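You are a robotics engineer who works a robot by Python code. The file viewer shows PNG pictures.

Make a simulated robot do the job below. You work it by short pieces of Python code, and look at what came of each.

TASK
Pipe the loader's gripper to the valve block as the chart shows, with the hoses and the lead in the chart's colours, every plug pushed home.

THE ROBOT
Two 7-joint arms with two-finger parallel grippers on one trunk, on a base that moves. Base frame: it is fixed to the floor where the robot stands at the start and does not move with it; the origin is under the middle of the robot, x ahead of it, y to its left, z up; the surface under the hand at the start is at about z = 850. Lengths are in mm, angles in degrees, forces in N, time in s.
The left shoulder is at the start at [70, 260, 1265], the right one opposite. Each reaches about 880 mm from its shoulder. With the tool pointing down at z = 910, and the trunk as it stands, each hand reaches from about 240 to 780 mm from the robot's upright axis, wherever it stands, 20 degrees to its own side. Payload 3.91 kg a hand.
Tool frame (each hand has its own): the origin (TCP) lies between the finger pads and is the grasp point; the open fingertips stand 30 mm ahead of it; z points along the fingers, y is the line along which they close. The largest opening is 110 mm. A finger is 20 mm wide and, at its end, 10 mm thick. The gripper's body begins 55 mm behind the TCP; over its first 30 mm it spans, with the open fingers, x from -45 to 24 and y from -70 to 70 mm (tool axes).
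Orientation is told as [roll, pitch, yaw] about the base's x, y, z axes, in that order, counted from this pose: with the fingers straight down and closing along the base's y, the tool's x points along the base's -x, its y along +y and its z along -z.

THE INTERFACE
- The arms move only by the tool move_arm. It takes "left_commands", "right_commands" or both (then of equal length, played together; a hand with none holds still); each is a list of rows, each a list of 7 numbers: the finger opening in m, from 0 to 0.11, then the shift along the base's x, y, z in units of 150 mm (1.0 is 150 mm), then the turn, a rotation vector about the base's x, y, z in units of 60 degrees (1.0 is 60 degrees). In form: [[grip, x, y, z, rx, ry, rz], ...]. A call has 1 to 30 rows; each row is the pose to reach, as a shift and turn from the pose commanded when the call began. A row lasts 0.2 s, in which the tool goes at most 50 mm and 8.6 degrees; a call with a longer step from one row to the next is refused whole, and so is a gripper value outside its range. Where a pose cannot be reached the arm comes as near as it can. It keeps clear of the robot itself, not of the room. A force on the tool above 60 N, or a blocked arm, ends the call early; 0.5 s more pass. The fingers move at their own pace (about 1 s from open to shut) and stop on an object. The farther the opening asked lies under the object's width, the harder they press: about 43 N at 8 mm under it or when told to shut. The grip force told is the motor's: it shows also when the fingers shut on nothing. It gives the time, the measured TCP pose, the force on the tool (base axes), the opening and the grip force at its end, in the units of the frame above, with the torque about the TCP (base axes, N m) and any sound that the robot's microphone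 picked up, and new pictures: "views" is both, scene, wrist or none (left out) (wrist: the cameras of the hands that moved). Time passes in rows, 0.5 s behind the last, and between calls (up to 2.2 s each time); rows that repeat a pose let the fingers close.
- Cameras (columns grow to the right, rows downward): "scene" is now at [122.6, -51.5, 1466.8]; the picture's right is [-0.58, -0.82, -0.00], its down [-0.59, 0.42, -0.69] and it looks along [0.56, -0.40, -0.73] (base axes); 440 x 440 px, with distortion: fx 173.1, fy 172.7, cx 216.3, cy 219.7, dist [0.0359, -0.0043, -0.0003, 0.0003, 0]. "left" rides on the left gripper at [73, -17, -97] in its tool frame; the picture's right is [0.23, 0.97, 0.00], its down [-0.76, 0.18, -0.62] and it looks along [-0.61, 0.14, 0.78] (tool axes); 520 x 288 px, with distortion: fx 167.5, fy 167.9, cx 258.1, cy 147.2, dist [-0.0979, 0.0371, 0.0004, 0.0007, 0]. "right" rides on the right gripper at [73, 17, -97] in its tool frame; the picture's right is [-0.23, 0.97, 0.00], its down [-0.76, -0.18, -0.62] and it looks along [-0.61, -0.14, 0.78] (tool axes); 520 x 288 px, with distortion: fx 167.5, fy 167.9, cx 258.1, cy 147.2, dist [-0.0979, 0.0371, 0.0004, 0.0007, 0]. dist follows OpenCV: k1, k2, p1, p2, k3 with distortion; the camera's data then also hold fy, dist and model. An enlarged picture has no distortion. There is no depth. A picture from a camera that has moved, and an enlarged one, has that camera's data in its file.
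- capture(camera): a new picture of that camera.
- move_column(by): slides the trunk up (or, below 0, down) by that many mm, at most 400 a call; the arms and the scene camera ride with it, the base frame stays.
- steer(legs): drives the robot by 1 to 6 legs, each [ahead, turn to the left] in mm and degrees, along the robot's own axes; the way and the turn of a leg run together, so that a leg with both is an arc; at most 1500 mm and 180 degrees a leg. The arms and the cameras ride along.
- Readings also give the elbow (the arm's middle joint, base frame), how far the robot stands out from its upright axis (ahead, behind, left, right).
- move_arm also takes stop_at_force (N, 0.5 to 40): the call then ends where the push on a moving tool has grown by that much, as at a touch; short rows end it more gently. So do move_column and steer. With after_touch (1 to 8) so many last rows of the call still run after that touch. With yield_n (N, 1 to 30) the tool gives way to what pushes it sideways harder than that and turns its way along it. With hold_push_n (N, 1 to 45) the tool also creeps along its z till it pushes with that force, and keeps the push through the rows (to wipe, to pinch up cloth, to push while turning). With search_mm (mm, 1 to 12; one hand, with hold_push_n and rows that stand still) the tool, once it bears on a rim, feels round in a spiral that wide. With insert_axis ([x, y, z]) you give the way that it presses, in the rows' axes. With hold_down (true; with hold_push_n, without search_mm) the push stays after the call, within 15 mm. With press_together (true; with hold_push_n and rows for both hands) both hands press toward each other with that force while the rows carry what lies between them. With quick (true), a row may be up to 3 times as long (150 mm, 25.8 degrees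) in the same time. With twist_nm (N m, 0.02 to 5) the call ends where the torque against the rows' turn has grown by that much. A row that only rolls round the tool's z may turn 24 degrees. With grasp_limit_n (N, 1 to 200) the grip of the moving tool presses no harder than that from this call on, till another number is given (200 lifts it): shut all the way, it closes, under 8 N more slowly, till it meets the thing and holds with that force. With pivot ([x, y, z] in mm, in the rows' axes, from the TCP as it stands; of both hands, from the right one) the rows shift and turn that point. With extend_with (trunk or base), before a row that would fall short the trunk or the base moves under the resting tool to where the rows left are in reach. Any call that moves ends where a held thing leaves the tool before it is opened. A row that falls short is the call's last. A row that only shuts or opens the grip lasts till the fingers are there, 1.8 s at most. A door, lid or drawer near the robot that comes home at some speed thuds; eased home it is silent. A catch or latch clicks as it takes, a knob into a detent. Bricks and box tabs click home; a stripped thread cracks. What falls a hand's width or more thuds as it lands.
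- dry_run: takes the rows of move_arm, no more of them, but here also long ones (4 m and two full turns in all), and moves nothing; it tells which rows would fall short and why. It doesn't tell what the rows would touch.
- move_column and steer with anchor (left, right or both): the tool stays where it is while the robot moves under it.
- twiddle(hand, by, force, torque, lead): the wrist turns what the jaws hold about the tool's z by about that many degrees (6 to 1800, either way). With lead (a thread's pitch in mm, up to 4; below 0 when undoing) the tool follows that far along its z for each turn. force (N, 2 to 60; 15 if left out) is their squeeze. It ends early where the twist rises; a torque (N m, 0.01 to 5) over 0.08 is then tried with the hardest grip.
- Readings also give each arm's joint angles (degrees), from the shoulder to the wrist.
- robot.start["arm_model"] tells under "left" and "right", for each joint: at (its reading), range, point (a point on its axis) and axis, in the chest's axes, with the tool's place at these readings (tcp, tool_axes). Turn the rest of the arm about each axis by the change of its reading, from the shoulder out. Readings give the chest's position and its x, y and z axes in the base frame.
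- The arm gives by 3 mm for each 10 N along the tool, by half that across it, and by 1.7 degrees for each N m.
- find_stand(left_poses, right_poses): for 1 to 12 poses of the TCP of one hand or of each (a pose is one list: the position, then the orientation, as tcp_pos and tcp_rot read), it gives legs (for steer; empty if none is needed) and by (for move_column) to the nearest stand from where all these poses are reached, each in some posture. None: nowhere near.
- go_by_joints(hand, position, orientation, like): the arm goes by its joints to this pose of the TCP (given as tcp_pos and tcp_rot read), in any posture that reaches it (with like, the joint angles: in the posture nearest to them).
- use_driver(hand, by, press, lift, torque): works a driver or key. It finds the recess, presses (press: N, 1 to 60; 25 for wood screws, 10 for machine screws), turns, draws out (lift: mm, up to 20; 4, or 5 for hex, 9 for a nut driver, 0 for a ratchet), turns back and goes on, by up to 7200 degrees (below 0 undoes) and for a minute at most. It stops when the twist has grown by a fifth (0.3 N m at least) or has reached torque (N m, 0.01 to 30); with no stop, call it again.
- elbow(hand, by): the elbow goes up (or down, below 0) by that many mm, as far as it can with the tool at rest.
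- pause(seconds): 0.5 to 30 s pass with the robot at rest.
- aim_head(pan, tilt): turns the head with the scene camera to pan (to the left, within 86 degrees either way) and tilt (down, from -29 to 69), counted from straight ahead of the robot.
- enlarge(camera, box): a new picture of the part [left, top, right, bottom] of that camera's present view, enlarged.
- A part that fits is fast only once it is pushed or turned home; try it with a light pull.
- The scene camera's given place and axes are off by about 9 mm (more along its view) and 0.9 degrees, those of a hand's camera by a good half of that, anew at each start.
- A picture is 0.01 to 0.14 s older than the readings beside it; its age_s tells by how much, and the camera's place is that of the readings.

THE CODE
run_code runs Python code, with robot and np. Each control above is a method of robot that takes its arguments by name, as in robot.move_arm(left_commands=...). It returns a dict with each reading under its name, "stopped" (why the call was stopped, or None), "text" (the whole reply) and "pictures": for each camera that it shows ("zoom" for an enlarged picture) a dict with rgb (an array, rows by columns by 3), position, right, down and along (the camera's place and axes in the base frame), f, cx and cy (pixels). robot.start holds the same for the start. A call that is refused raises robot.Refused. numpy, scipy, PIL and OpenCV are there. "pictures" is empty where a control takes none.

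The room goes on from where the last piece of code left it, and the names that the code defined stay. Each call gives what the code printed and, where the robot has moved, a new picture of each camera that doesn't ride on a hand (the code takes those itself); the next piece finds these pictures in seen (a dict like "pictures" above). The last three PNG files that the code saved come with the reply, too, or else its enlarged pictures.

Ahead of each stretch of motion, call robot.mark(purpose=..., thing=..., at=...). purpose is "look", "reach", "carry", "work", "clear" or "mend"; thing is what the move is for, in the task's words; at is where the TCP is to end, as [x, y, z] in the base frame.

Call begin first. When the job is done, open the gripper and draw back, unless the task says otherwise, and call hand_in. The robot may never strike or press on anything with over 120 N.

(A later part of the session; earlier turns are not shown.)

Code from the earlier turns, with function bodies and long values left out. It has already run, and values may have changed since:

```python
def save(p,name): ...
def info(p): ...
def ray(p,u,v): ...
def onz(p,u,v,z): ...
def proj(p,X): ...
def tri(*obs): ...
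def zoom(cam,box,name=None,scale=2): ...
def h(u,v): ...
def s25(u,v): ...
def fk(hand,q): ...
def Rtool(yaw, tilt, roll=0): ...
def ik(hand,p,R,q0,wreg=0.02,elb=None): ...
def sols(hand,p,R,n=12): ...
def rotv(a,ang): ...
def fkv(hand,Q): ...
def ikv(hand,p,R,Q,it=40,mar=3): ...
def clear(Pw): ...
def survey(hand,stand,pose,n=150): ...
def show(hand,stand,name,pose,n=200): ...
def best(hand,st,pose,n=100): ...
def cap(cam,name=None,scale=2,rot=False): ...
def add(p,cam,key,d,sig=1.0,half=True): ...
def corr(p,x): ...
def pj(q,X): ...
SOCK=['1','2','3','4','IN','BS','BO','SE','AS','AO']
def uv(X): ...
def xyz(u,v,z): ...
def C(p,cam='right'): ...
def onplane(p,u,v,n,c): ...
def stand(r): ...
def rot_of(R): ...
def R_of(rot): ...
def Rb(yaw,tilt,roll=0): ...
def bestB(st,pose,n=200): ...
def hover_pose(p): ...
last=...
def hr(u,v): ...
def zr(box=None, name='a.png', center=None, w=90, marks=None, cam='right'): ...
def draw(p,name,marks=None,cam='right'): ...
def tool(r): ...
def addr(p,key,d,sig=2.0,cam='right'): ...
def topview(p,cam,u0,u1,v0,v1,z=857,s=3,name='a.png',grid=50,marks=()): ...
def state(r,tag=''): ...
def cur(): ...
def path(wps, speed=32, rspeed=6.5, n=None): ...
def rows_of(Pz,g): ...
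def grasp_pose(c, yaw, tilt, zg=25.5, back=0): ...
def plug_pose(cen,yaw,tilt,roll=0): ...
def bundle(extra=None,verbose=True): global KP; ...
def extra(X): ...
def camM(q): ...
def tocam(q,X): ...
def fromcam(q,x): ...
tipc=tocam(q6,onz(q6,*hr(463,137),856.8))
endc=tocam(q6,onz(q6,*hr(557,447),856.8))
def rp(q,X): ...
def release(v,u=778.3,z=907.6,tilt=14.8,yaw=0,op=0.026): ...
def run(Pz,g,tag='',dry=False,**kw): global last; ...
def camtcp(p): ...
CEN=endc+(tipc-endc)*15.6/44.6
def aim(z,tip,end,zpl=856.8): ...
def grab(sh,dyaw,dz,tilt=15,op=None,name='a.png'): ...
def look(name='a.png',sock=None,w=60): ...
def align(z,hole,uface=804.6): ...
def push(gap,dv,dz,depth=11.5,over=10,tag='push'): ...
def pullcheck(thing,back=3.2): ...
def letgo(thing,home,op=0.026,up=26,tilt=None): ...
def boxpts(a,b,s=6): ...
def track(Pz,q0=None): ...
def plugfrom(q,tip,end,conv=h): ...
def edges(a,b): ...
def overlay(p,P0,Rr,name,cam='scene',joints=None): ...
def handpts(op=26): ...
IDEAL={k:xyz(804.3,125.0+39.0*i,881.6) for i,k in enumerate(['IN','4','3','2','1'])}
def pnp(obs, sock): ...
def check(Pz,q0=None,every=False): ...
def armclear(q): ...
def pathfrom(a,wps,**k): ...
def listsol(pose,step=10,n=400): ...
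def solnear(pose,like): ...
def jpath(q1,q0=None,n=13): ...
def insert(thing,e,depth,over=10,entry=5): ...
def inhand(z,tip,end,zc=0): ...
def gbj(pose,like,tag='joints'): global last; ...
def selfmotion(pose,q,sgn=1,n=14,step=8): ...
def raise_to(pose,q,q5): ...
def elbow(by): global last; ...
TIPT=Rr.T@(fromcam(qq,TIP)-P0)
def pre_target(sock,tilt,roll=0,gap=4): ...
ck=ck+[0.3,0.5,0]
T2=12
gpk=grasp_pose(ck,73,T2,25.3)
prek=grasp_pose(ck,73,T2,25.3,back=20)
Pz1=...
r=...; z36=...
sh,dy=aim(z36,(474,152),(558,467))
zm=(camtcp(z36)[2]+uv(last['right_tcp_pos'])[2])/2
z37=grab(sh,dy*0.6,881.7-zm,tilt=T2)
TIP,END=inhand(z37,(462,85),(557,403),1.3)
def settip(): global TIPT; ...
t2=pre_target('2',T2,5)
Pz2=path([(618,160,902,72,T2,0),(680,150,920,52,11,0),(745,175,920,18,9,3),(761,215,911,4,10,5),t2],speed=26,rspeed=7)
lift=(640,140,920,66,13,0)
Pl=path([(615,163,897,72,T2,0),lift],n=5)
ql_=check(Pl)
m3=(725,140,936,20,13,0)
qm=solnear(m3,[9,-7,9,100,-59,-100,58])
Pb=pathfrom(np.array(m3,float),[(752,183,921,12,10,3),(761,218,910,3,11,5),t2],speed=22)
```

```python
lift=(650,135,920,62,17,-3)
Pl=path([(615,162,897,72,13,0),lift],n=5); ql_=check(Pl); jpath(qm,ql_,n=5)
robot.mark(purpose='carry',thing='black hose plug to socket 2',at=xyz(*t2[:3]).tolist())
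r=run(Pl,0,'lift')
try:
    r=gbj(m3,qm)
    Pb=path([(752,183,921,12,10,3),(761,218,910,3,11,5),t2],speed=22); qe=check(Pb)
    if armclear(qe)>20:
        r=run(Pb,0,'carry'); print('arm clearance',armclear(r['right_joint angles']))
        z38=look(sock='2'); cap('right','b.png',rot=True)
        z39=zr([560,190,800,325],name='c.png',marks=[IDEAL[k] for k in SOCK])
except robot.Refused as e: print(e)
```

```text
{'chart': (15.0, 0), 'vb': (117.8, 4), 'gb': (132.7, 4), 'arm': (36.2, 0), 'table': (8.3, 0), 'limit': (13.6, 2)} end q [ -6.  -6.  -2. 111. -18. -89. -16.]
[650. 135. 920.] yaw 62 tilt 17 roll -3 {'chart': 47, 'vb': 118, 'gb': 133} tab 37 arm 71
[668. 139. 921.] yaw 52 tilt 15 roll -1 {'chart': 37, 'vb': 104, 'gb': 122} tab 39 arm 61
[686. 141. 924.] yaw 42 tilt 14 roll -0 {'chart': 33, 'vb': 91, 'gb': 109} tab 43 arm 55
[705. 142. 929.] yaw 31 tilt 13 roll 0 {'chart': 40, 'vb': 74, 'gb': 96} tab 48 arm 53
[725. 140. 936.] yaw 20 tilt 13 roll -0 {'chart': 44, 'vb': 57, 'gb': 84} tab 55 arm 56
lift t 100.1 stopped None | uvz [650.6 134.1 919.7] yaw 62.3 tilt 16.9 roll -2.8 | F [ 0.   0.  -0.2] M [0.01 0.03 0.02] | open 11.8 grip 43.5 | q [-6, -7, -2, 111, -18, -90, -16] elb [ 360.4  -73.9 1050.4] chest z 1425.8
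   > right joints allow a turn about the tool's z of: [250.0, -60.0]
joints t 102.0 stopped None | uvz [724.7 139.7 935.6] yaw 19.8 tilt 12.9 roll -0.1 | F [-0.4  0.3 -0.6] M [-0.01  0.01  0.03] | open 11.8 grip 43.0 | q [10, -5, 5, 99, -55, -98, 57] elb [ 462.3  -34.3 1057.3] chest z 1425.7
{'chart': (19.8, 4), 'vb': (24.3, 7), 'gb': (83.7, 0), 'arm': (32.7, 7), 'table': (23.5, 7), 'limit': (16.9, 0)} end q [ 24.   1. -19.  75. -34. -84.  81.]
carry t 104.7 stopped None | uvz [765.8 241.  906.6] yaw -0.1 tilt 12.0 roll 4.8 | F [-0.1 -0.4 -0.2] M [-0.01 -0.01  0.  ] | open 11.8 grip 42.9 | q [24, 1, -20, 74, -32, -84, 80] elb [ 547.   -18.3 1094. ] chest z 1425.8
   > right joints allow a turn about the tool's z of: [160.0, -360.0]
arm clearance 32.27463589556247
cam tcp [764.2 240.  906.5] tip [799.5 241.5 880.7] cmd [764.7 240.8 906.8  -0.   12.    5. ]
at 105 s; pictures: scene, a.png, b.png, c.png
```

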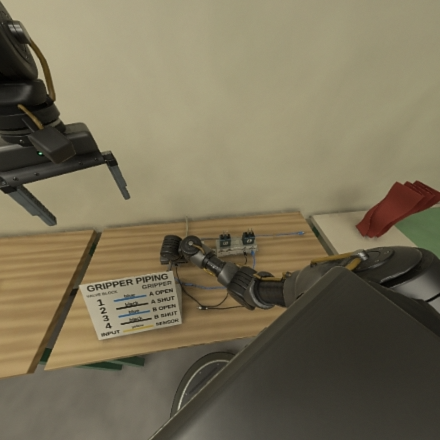

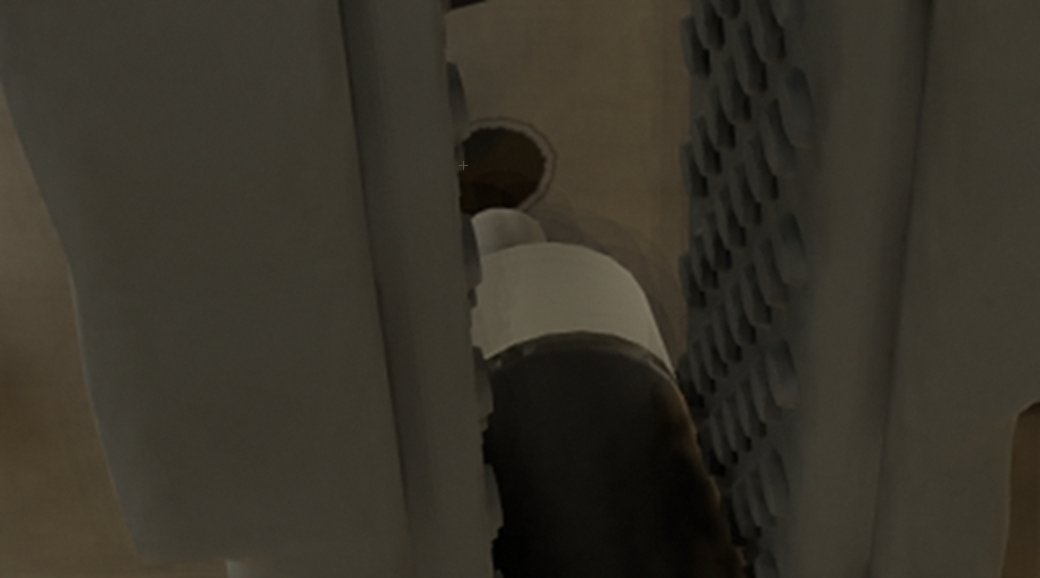

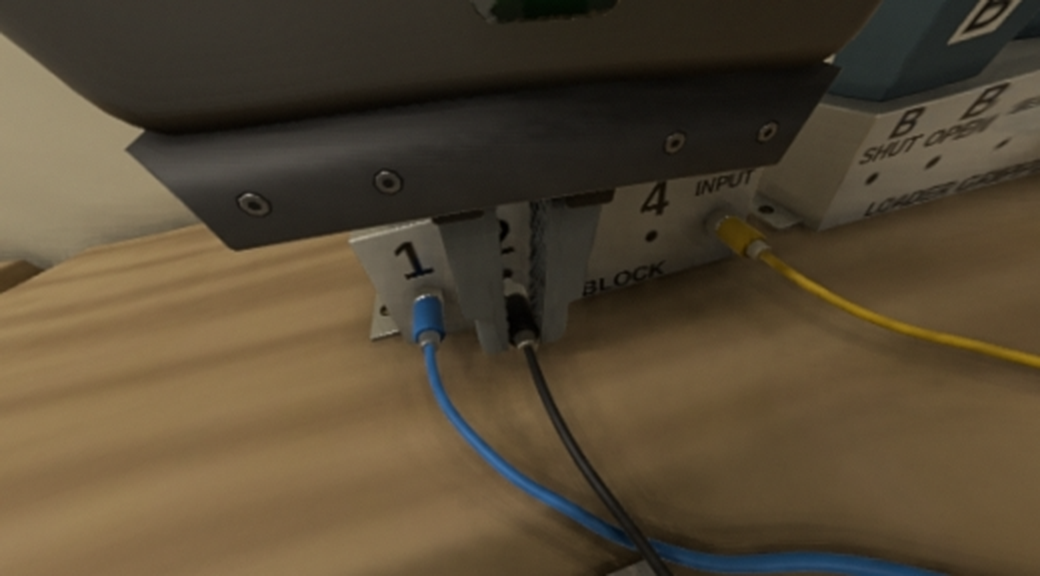

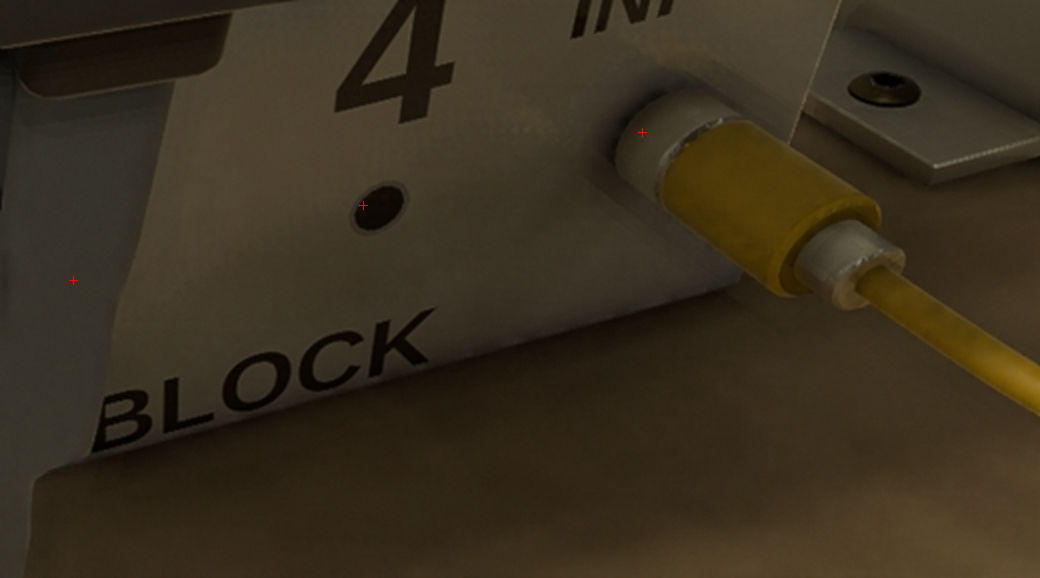

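```python
def insert(thing,e,depth,over=10,entry=5,dyaw=0):
    a=cur(); gap=e[0]
    robot.mark(purpose='work',thing='push '+thing+' home',at=xyz(*(a[:3]+[gap+depth,e[1],e[2]])).tolist())
    ds=np.linspace(0.5,gap+entry,max(4,int((gap+entry)/1.8)+1))
    r=run([a+np.array([d,e[1],e[2],0,0,0]) for d in ds],0,'enter',stop_at_force=9)
    F=uv(r['right_wrist_force'])
    if r['stopped'] or F[0]<-6.5: return False
    b=cur(); tot=depth-entry+over
    r=run([b+np.array([d,0,0,0,0,0]) for d in np.linspace(2,tot,int(tot/2.2)+1)],0,'push',stop_at_force=30)
    return 'snap' in r['text'] or 'click' in r['text']
e=pnp([(z39,'4',(379,208)),(z38,'2',(495,168))],'2')
e[2]-=0.3; e[1]-=0.15
ok=insert('black hose plug in socket 2',e,11.7); print(ok)
z40=look(sock='2')
```

```text
corr [ 1.32  1.08 -0.15 -0.01  0.07 -0.04] res [ 0.4  0.2 -0.2 -0.1]
gap 3.6 dv -0.4 dz 0.9 plug yaw -0.4 pitch -0.1
enter t 106.4 stopped None | uvz [772.3 238.9 906.5] yaw 0.0 tilt 11.7 roll 4.8 | F [-2.2 -0.2 -2. ] M [-0.02  0.1  -0.02] | open 11.8 grip 43.4 | q [25, 0, -19, 73, -33, -84, 79] elb [ 549.5  -16.2 1096.3] chest z 1425.7
   > right joints allow a turn about the tool's z of: [160.0, -360.0]
push t 108.4 stopped None | uvz [779.8 240.4 907.4] yaw 0.2 tilt 11.1 roll 4.5 | F [-24.1  -4.1   2.2] M [-0.08  0.46 -0.07] | open 11.8 grip 43.2 | q [26, 0, -18, 70, -33, -83, 78] elb [ 559.   -11.8 1097.7] chest z 1426.3
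   > right joints allow a turn about the tool's z of: [160.0, -360.0]
   > heard: snap
True
cam tcp [778.3 240.6 906.8] tip [813.3 241.7 880.6] cmd [790.  240.2 907.4  -0.   12.    5. ]
at 108 s; pictures: scene, a.png
```

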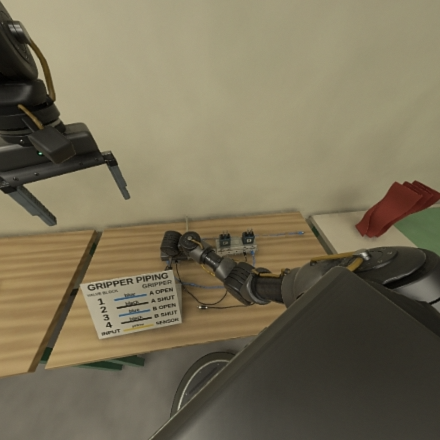

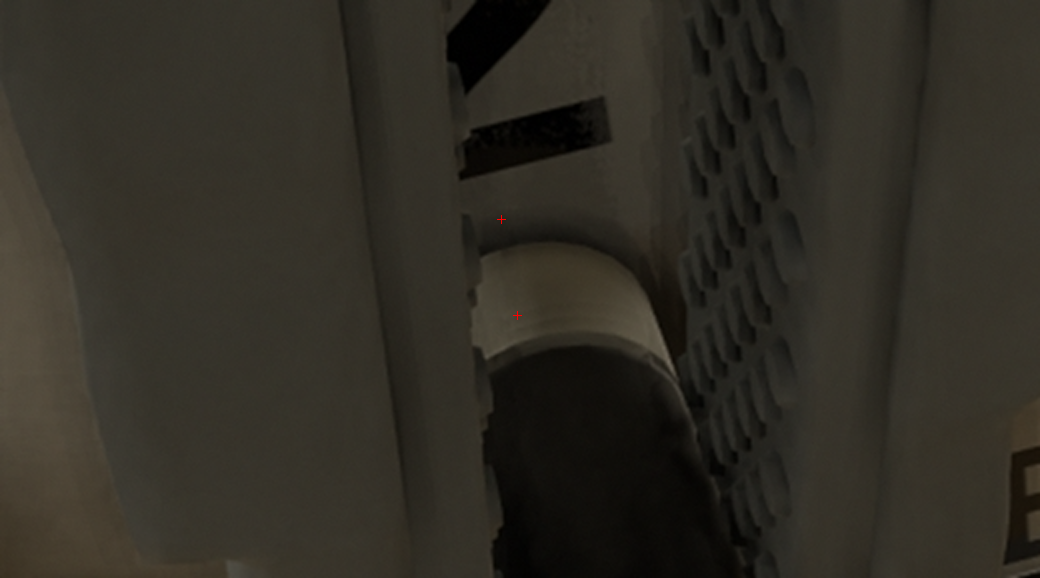

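```python
home,ok=pullcheck('black hose plug in socket 2',back=2.5); z41=look(sock='2',name='b.png')
if ok: letgo('black hose plug in socket 2',home+0.5,op=0.024,up=20)
zs14=zoom('scene',[180,280,230,330],'a.png')
zs15=zoom('scene',[170,235,290,325]); topview(zs15,'scene',500,880,-280,320,z=856,s=1.8,name='c.png');
```

```text
pull t 109.3 stopped None | uvz [779.3 240.4 906.9] yaw -0.2 tilt 12.0 roll 4.8 | F [ 3.2 -0.3 -0.4] M [-0.04 -0.08 -0.01] | open 11.8 grip 43.3 | q [25, 1, -19, 72, -32, -83, 78] elb [ 555.1  -13.4 1093.4] chest z 1424.9
   > right joints allow a turn about the tool's z of: [160.0, -360.0]
home 778.9 was [779.05 240.5  907.1 ] now [779.05 240.35 906.95] pull 3.2
cam tcp [778.8 240.3 907. ] tip [814.4 241.9 881.6] cmd [776.4 240.2 907.4  -0.   12.    5. ]
release t 111.0 stopped None | uvz [773.4 239.9 927.9] yaw -0.1 tilt 12.1 roll 4.8 | F [-0.5  0.5 -0.1] M [-0.02 -0.04  0.  ] | open 24.0 grip 0.0 | q [24, -1, -16, 77, -33, -88, 78] elb [ 544.5  -10.9 1092.3] chest z 1424.5
   > right joints allow a turn about the tool's z of: [180.0, -360.0]
at 111 s; pictures: scene, b.png, a.png, c.png
```

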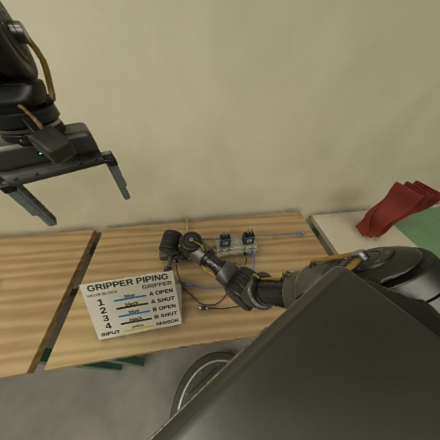

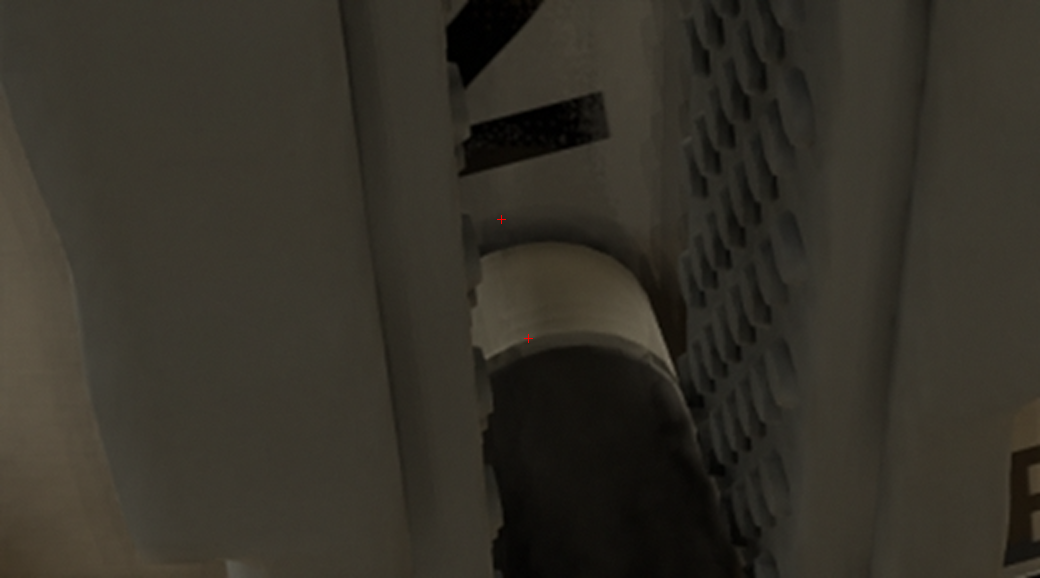

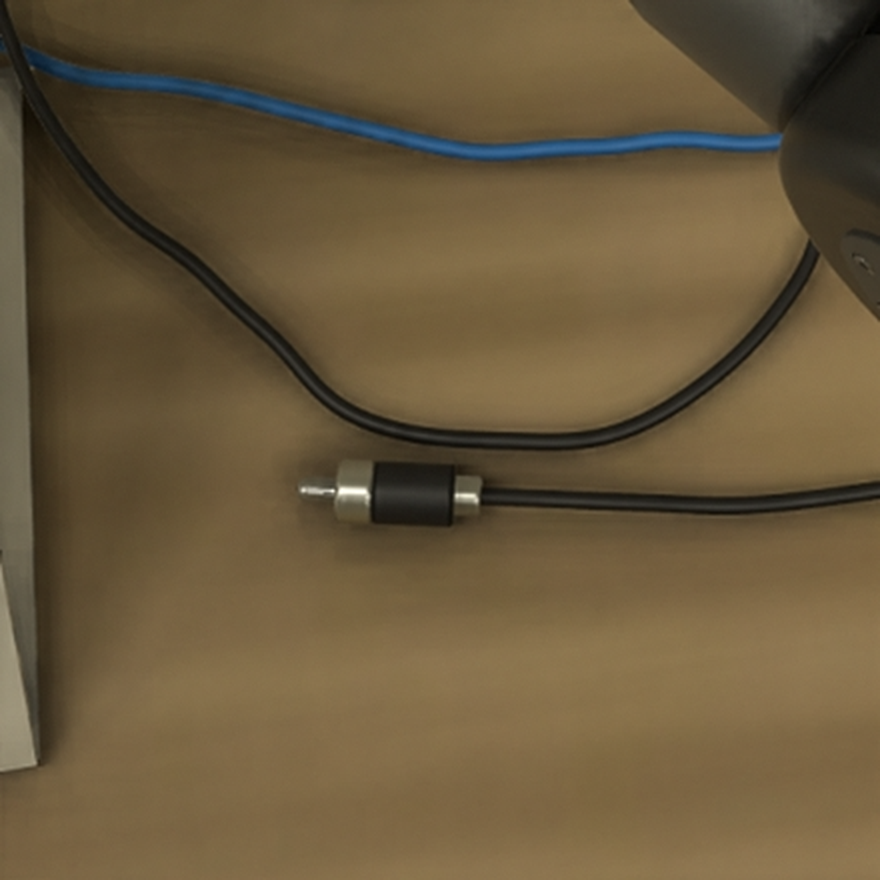

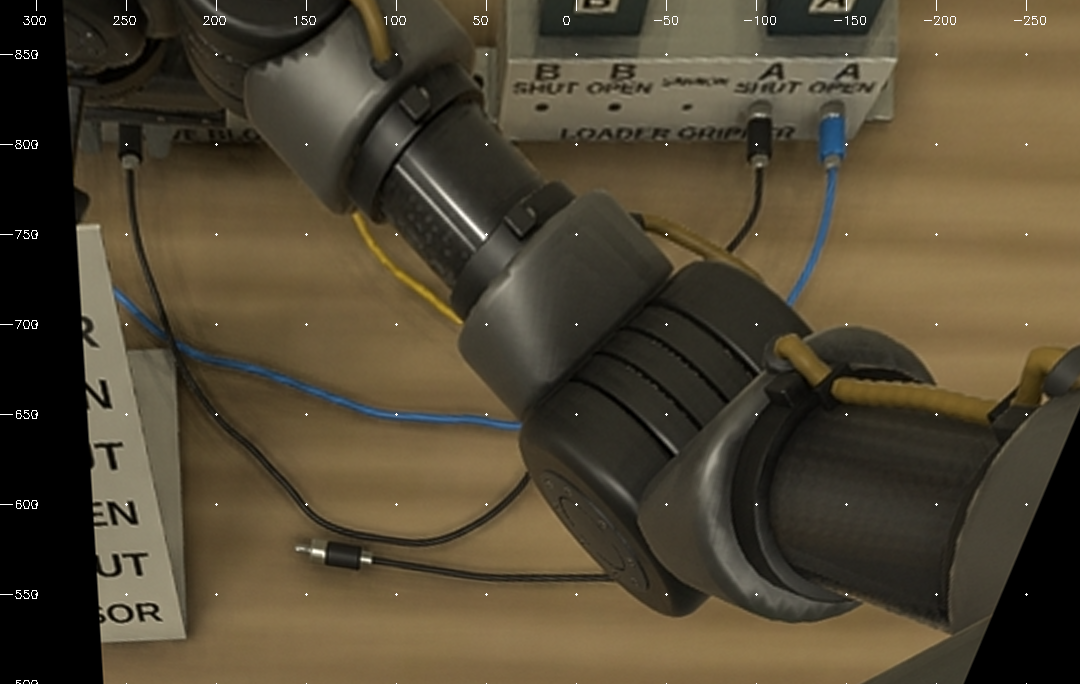

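```python
ck,yk,L=plugfrom(C(zs14,'scene'),(298,489),(483,497)); print(ck,yk,L); ck=ck+[0.3,0,0]
T3=12; side=np.array([np.cos(np.radians(yk+90)),np.sin(np.radians(yk+90)),0])
gpk=grasp_pose(ck+13*side,yk,T3,25.3); prek=grasp_pose(ck+13*side,yk,T3,25.3,back=22); print(gpk)
Pz1=path([(765,205,930,8,9,4),(735,155,927,28,14,2),(650,118,922,62,18,-4),(575,108,915,yk-2,14,-1),prek],speed=32,rspeed=7)
check(Pz1)
t4=pre_target('4',T3,6)
for like in ([-14,-8,-8,114,-10,-92,-45],[-14,-5,-16,114,15,-92,-60]):
    q=solnear(gpk,like)
    Pz2=pathfrom(gpk,[(568,118,905,yk-2,T3,0),(660,125,932,55,12,0),(738,150,925,15,12,4),(755,t4[1],909,2,T3,6),t4],speed=28,rspeed=7); check(Pz2,q)
r=run(Pz1,0.046,dry=True)
if 'every row' in r['text']:
    robot.mark(purpose='reach',thing='second black hose, left plug',at=xyz(*gpk[:3]).tolist())
    r=run(Pz1,[0.024,0.024,0.03]+[0.046]*(len(Pz1)-3),'pre'); print('arm',armclear(r['right_joint angles']))
    p8=cap('right','b.png',rot=True)
    z42=zr(center=xyz(*ck)+[0,0,8],w=130,name='a.png',marks=[xyz(*ck)])
```

```text
[570.76047944 128.10474086 856.8       ] 80.92524197899121 43.74757136116246
[557.39354605 124.96081407 881.5471343   80.92524198  12.           0.        ]
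{'chart': (19.0, 1), 'vb': (17.8, 0), 'gb': (85.5, 5), 'arm': (-99.0, 11), 'table': (21.6, 14), 'limit': (4.2, 10)} end q None
{'chart': (39.1, 13), 'vb': (24.3, 14), 'gb': (70.7, 14), 'arm': (51.6, 13), 'table': (10.7, 0), 'limit': (15.6, 1)} end q [ 13.  -0. -16.  89.  21. -88.  23.]
{'chart': (39.1, 13), 'vb': (24.3, 14), 'gb': (70.7, 14), 'arm': (33.2, 14), 'table': (10.7, 0), 'limit': (16.6, 4)} end q [ 14.  -2. -19.  86.  42. -87.   5.]
every row is in reach
pre t 115.6 stopped None | uvz [557.8 121.8 902.9] yaw 80.8 tilt 12.1 roll -0.3 | F [ 0.5 -0.   0.6] M [-0.04 -0.    0.01] | open 45.7 grip 0.1 | q [-16, -5, -13, 116, 0, -93, -42] elb [ 307.9 -109.3 1058.9] chest z 1424.6
   > right joints allow a turn about the tool's z of: [250.0, -50.0]
arm 96.09637061917456
at 116 s; pictures: scene, b.png, a.png
```

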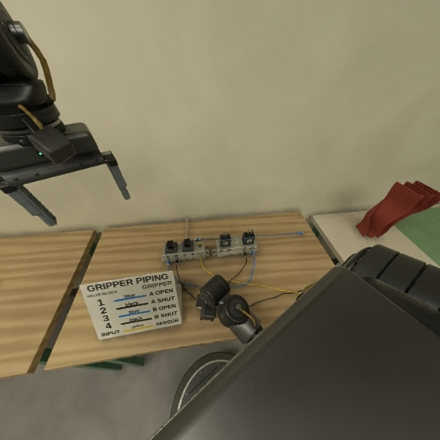

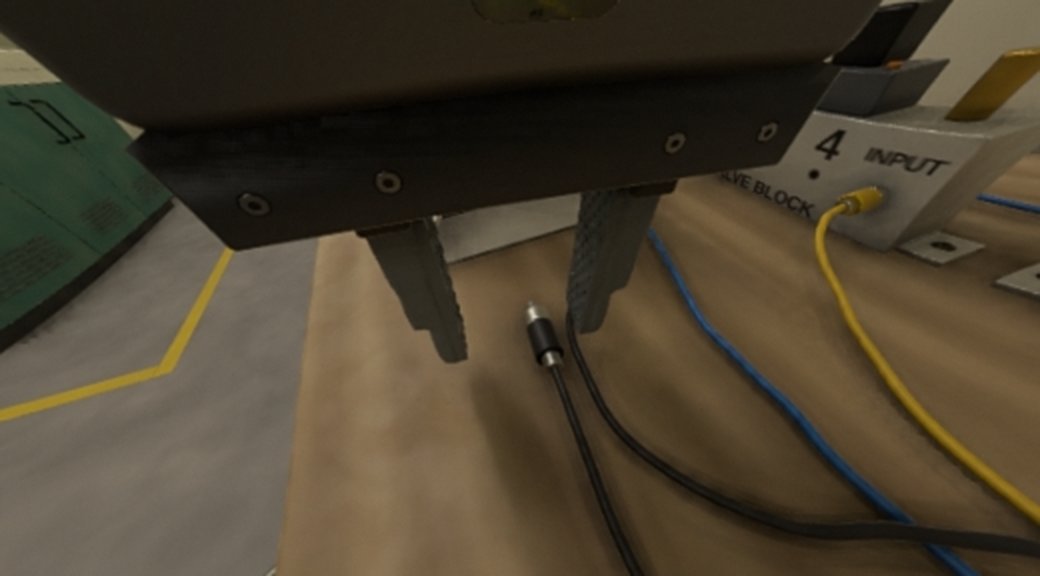

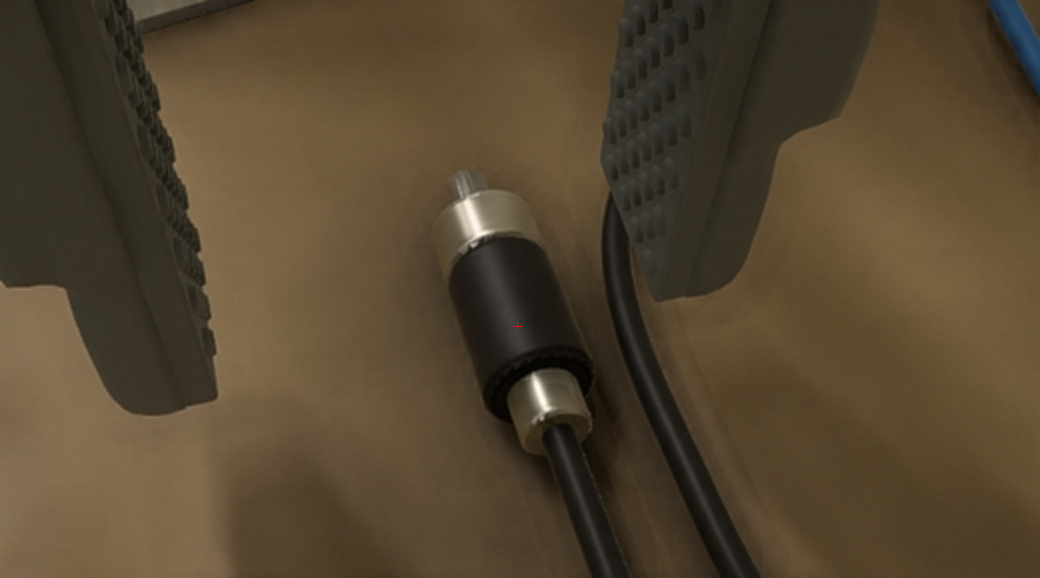

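```python
sh,dy=aim(z42,(465,174),(556,429))
zm=(camtcp(z42)[2]+uv(last['right_tcp_pos'])[2])/2; print(zm)
print('hose',[uv(onz(C(z42),*hr(*px),852)) for px in[(615,240),(635,345),(680,440)]])
a=cur(); sd=np.array([np.cos(np.radians(a[3]+90)),np.sin(np.radians(a[3]+90)),0])
b=a.copy(); b[:2]+=(sh+13*sd)[:2]; b[2]+=886.0-zm; b[3]+=dy*0.6; print(b)
Pz=[a+(b-a)*s for s in(0.3,0.7,0.92,1,1,1,1,1,1)]
r=run(Pz,[0.046]*4+[0.040,0.034,0.028,0.023,0.019],'straddle',stop_at_force=4)
z43=zr(center=fromcam(C(cap('right')),CEN),w=110,name='a.png',marks=[fromcam(C(cap('right')),CEN)])
```

```text
plug [571.4 128.2 856.8] len 43.0 yaw 80.4 dyaw 0.2 shift [ 11.9   0.5 -18.4] | cmd [556.7 120.4 903.1  80.9  12.    0. ] cam [557.9 120.5 902.3] read [557.8 121.8 902.9]
902.5999999999999
hose [array([590.9, 139.5, 852. ]), array([584.7, 122.9, 852. ]), array([582.6, 108.6, 852. ])]
[555.73482779 122.9944081  886.46638151  81.03576162  12.           0.        ]
straddle t 118.6 stopped None | uvz [556.3 122.4 886.3] yaw 80.8 tilt 12.1 roll -0.2 | F [0.3 0.2 0.2] M [-0.02  0.02  0.02] | open 18.8 grip 0.2 | q [-16, -5, -12, 114, 0, -90, -43] elb [ 305.9 -111.8 1055.1] chest z 1424.6
   > right joints allow a turn about the tool's z of: [260.0, -60.0]
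at 119 s; pictures: scene, a.png
```

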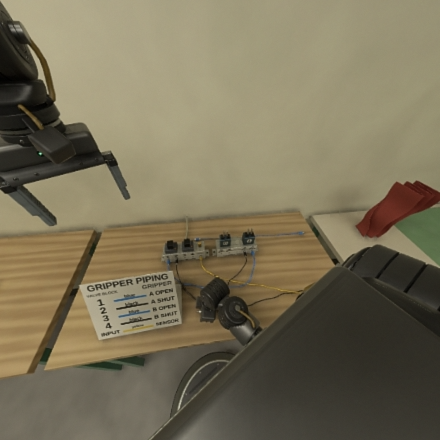

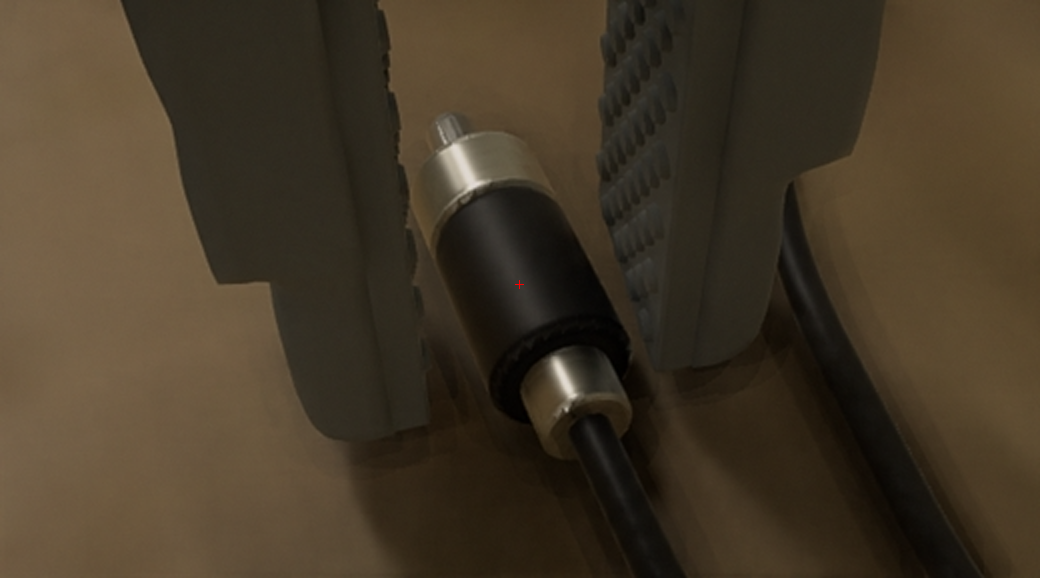

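```python
sh,dy=aim(z43,(444,118),(585,426))
zm=(camtcp(z43)[2]+uv(last['right_tcp_pos'])[2])/2; print(zm)
a=cur(); b=a.copy(); b[2]+=881.6-zm; b[3]+=dy*0.5; b[1]+=np.clip(sh[1],-1.5,1.5)
r=run([a+(b-a)*s for s in(0.5,0.9,1)],0.019,'down',stop_at_force=3)
r=run([cur()]*3,0,'shut')
p=cap('right'); q=C(p); print(camtcp(p))
z44=zr(center=fromcam(q,CEN),w=110,name='a.png',marks=[fromcam(q,tipc),fromcam(q,endc)])
```

```text
plug [557.8 129.2 856.8] len 43.7 yaw 86.5 dyaw 6.3 shift [ 0.8  0.4 -3. ] | cmd [555.7 123.  886.5  81.   12.    0. ] cam [555.4 121.4 886.7] read [556.3 122.4 886.3]
886.5
down t 119.4 stopped None | uvz [556.9 123.1 881.9] yaw 84.1 tilt 12.2 roll -0.2 | F [-0.4  0.1  0.1] M [ 0.03 -0.01  0.  ] | open 18.8 grip 0.1 | q [-16, -6, -11, 113, -2, -90, -47] elb [ 304.4  -99.4 1055.8] chest z 1424.6
   > right joints allow a turn about the tool's z of: [270.0, -50.0]
shut t 120.4 stopped None | uvz [557.  123.1 881.7] yaw 84.1 tilt 12.2 roll -0.2 | F [0.6 0.2 0.9] M [-0.02  0.03  0.01] | open 11.9 grip 42.2 | q [-16, -6, -11, 113, -2, -90, -47] elb [ 304.4  -99.4 1055.8] chest z 1424.6
   > right joints allow a turn about the tool's z of: [270.0, -50.0]
[555.3 123.1 882.5]
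at 120 s; pictures: scene, a.png
```

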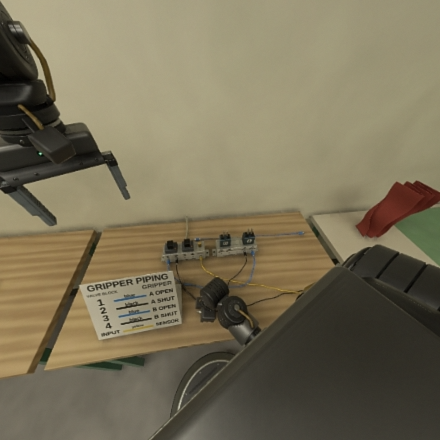

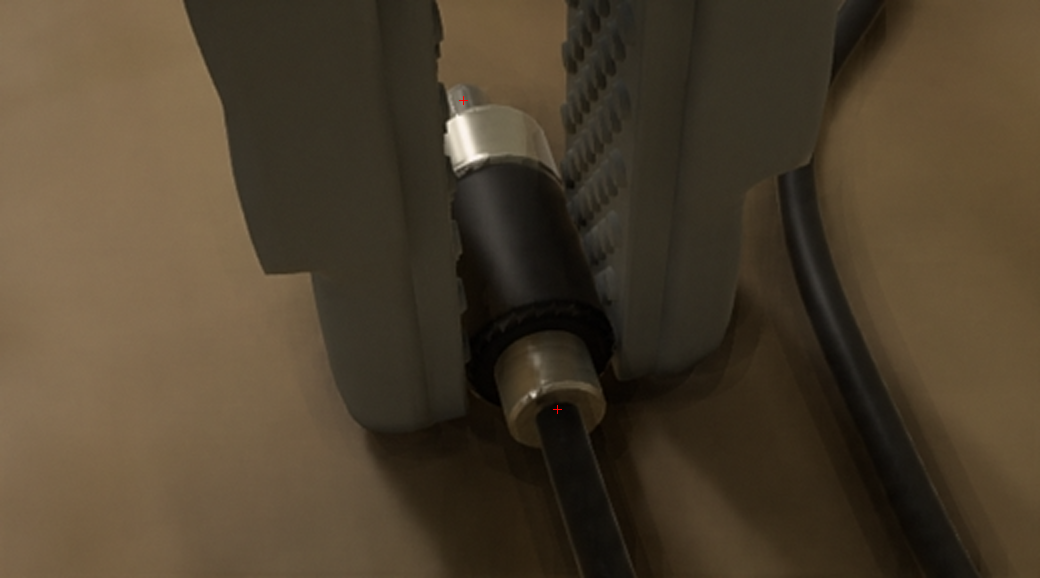

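```python
TIP,END=inhand(z44,(459,90),(557,415),0.5); settip()
t4=pre_target('4',T3,4); print(t4); t4[2]=907.5
Pz2=path([(562,118,905,82,T3,0),(655,125,934,55,12,0),(735,152,926,14,12,3),(755,t4[1],909,2,T3,4),t4],speed=26,rspeed=7); qe=check(Pz2)
r=run(Pz2,0,dry=True)
if 'every row' in r['text'] and armclear(qe)>25:
    robot.mark(purpose='carry',thing='second black hose plug to socket 4',at=xyz(*t4[:3]).tolist())
    r=run(Pz2,0,'carry'); print('arm clearance',armclear(r['right_joint angles']))
    z45=look(sock='4'); cap('right','b.png',rot=True)
    z46=zr([240,235,480,370],name='c.png',marks=[IDEAL[k] for k in SOCK])
```

```text
centre fwd -0.4 lat 0.2 len 44.4
[-29.43333931  -0.12078529  33.47844602]
[764.54928946 162.26306267 907.37088904   0.          12.           4.        ]
{'chart': (36.7, 13), 'vb': (24.4, 14), 'gb': (74.0, 14), 'arm': (46.0, 13), 'table': (11.0, 0), 'limit': (16.7, 4)} end q [ 14.   1. -20.  88.  26. -89.  22.]
every row is in reach
carry t 123.9 stopped None | uvz [764.1 162.7 905.4] yaw 0.3 tilt 12.0 roll 4.3 | F [-0.8  1.1  0.4] M [-0.02 -0.03  0.01] | open 11.9 grip 43.0 | q [14, 1, -19, 87, 25, -89, 21] elb [ 494.2  -50.4 1066. ] chest z 1424.6
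   > right joints allow a turn about the tool's z of: [110.0, -360.0]
arm clearance 49.92331875955572
cam tcp [763.3 161.4 905.6] tip [798.9 163.5 878.9] cmd [764.5 162.3 907.5  -0.   12.    4. ]
at 124 s; pictures: scene, a.png, b.png, c.png
```

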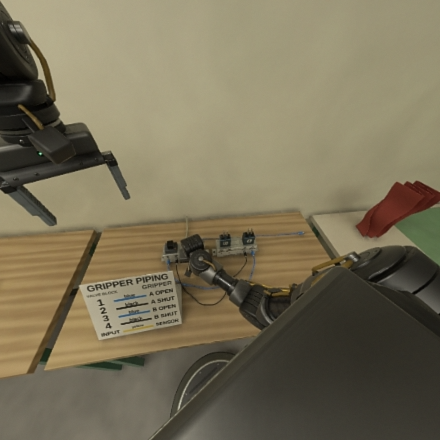

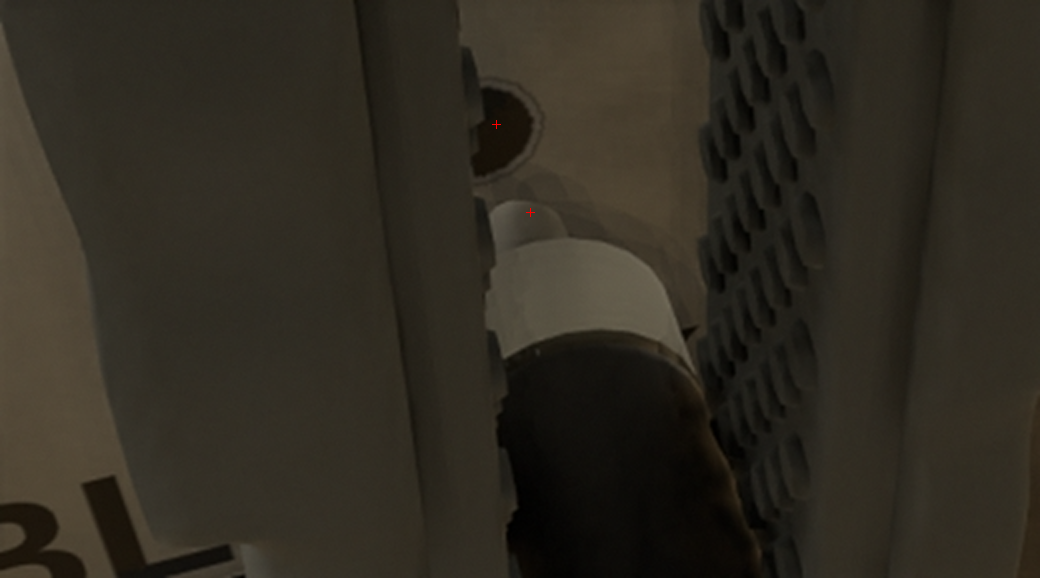

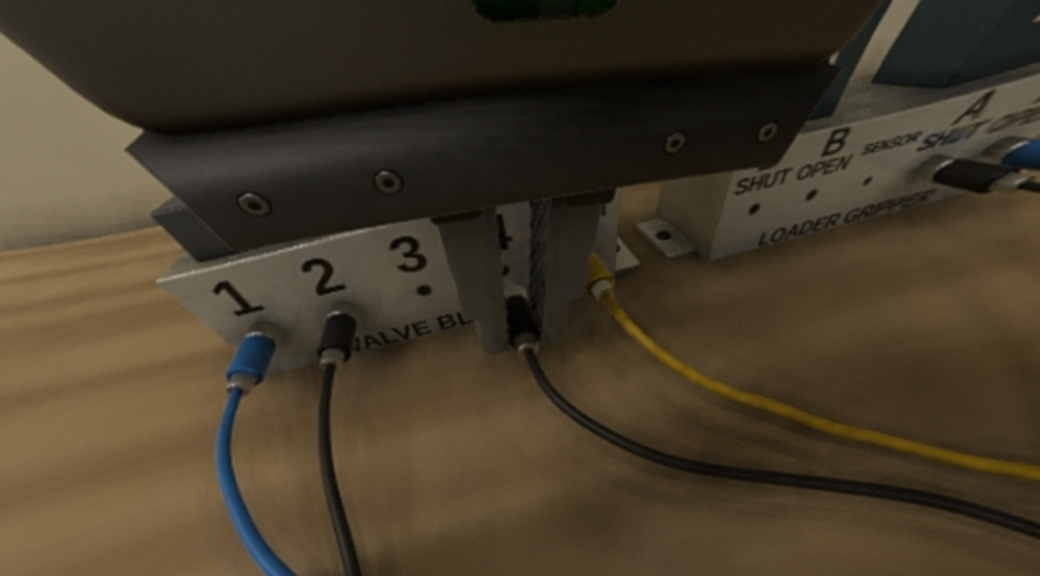

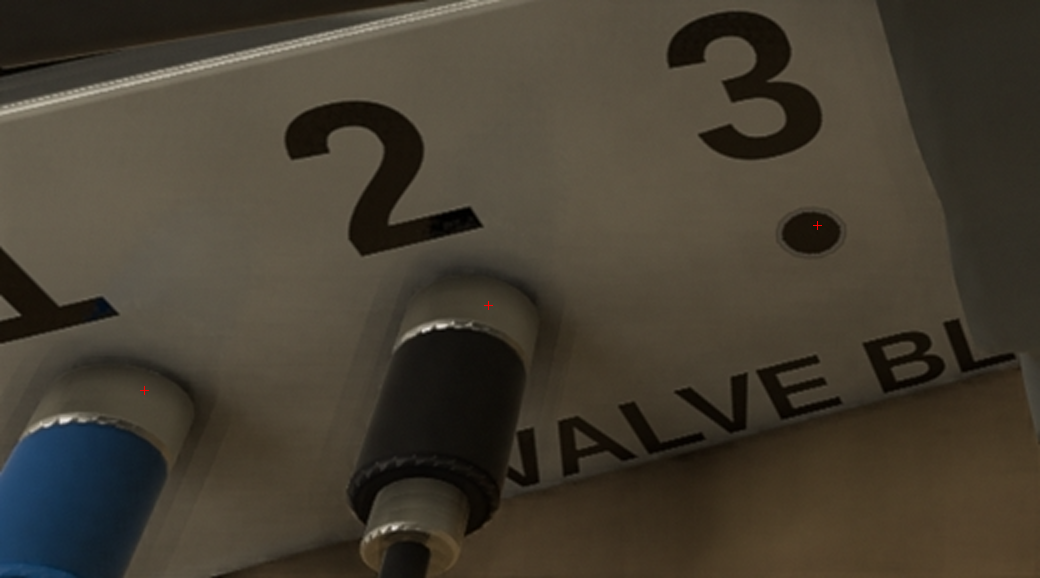

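```python
e=pnp([(z46,'3',(811,232)),(z45,'4',(482,130))],'4')
e[2]-=0.4; e[1]-=0.1
ok=insert('second black hose plug in socket 4',e,11.5); print(ok)
z47=look(sock='4')
```

```text
corr [ 0.07 -0.82  0.46 -0.02 -0.03  0.09] res [ 0.4  1.1 -0.5 -1. ]
gap 6.2 dv 1.5 dz 1.9 plug yaw -0.3 pitch -0.3
enter t 126.3 stopped None | uvz [773.3 164.2 907.6] yaw 0.0 tilt 11.6 roll 3.9 | F [-5.  -2.5  2.4] M [-0.09  0.11 -0.05] | open 11.9 grip 42.6 | q [15, 0, -18, 86, 25, -89, 21] elb [ 498.7  -43.7 1067.9] chest z 1426.6
   > right joints allow a turn about the tool's z of: [100.0, -360.0]
push t 128.3 stopped None | uvz [780.  163.1 908.5] yaw 0.2 tilt 10.6 roll 3.8 | F [-23.7  -2.2   0.1] M [-0.05  0.49 -0.02] | open 11.9 grip 43.1 | q [17, 0, -16, 83, 24, -89, 20] elb [ 504.5  -33.8 1073.3] chest z 1426.4
   > right joints allow a turn about the tool's z of: [100.0, -360.0]
   > heard: snap
True
cam tcp [779.7 162.6 908.8] tip [814.9 163.9 881.5] cmd [792.2 163.7 909.   -0.   12.    4. ]
at 128 s; pictures: scene, a.png
```

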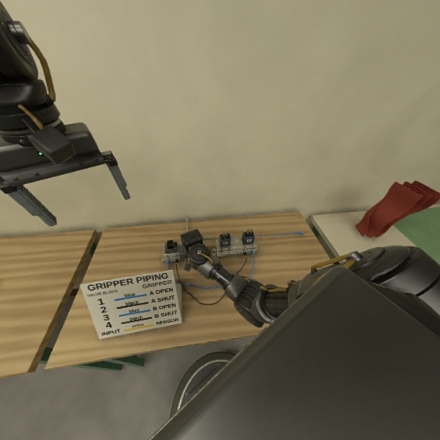

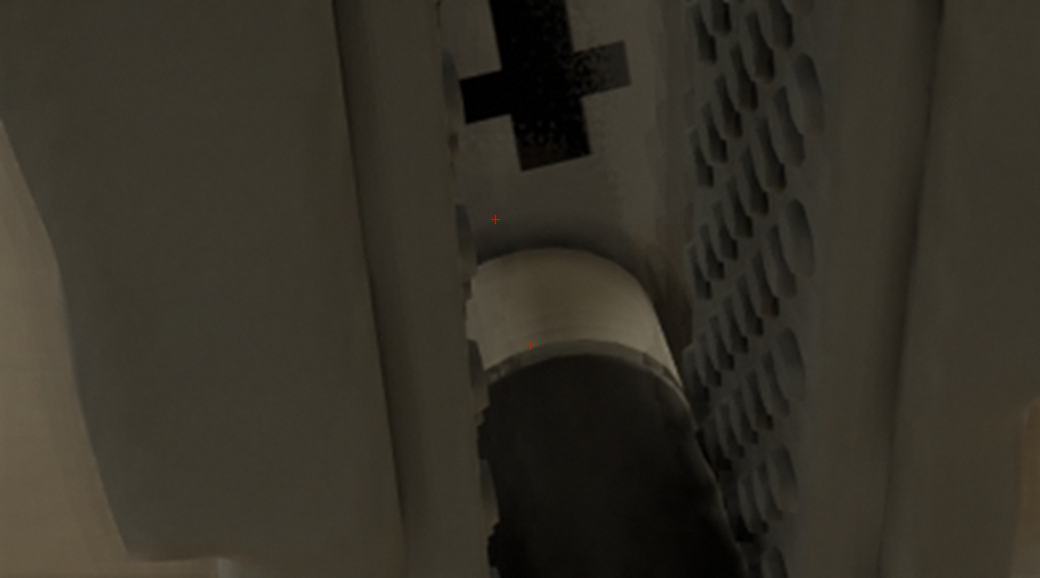

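```python
home,ok=pullcheck('second black hose plug in socket 4',back=2.5)
if ok:
    letgo('second black hose plug in socket 4',home+0.5,op=0.024,up=24)
    Pz=path([(740,90,955,0,14,2),(680,-80,965,-30,15,0),(600,-230,965,-70,16,0),(550,-320,950,-95,18,0)],speed=40,rspeed=7)
    check(Pz); r=run(Pz,0.03,dry=True)
    if 'every row' in r['text']:
        robot.mark(purpose='reach',thing='yellow lead, right plug',at=xyz(525,-415,882).tolist())
        r=run(Pz,0.03,'travel')
        p9=cap('right','a.png',rot=True); topview(p9,'right',450,750,-560,-220,z=856.8,s=2.5,name='b.png')
        zs16=zoom('scene',[170,235,290,325]); topview(zs16,'scene',500,880,-280,320,z=856,s=1.8,name='c.png');
```

```text
pull t 129.3 stopped None | uvz [779.5 163.1 908. ] yaw 0.0 tilt 11.8 roll 3.9 | F [ 3.4 -0.2 -3.4] M [0.03 0.04 0.05] | open 11.9 grip 43.1 | q [16, 0, -17, 85, 25, -89, 21] elb [ 500.8  -41.  1067.5] chest z 1425.1
   > right joints allow a turn about the tool's z of: [110.0, -360.0]
home 780.6 was [779.85 162.85 908.65] now [779.05 162.75 907.55] pull 3.4
release t 131.0 stopped None | uvz [774.6 162.3 933.6] yaw -0.0 tilt 11.7 roll 4.1 | F [-0.2 -0.2 -0.3] M [-0.03 -0.02 -0.02] | open 23.8 grip 0.0 | q [16, 2, -20, 90, 26, -94, 22] elb [ 510.2  -51.6 1068.1] chest z 1426.4
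   > right joints allow a turn about the tool's z of: [200.0, -280.0]
{'chart': (41.4, 0), 'vb': (20.8, 0), 'gb': (55.2, 2), 'arm': (64.5, 0), 'table': (55.3, 0), 'limit': (9.7, 7)} end q [ -42.   29.    7.  125.   67. -104.   67.]
every row is in reach
travel t 134.9 stopped None | uvz [ 552.3 -320.1  951.2] yaw -95.2 tilt 17.9 roll 0.1 | F [ 0.4 -0.2 -0.3] M [0.   0.   0.01] | open 30.2 grip 0.1 | q [-41, 28, 8, 125, 67, -105, 66] elb [ 304.7 -361.6 1156.2] chest z 1427.5
   > right joints allow a turn about the tool's z of: [100.0, -70.0]
at 135 s; pictures: scene, a.png, b.png, c.png
```

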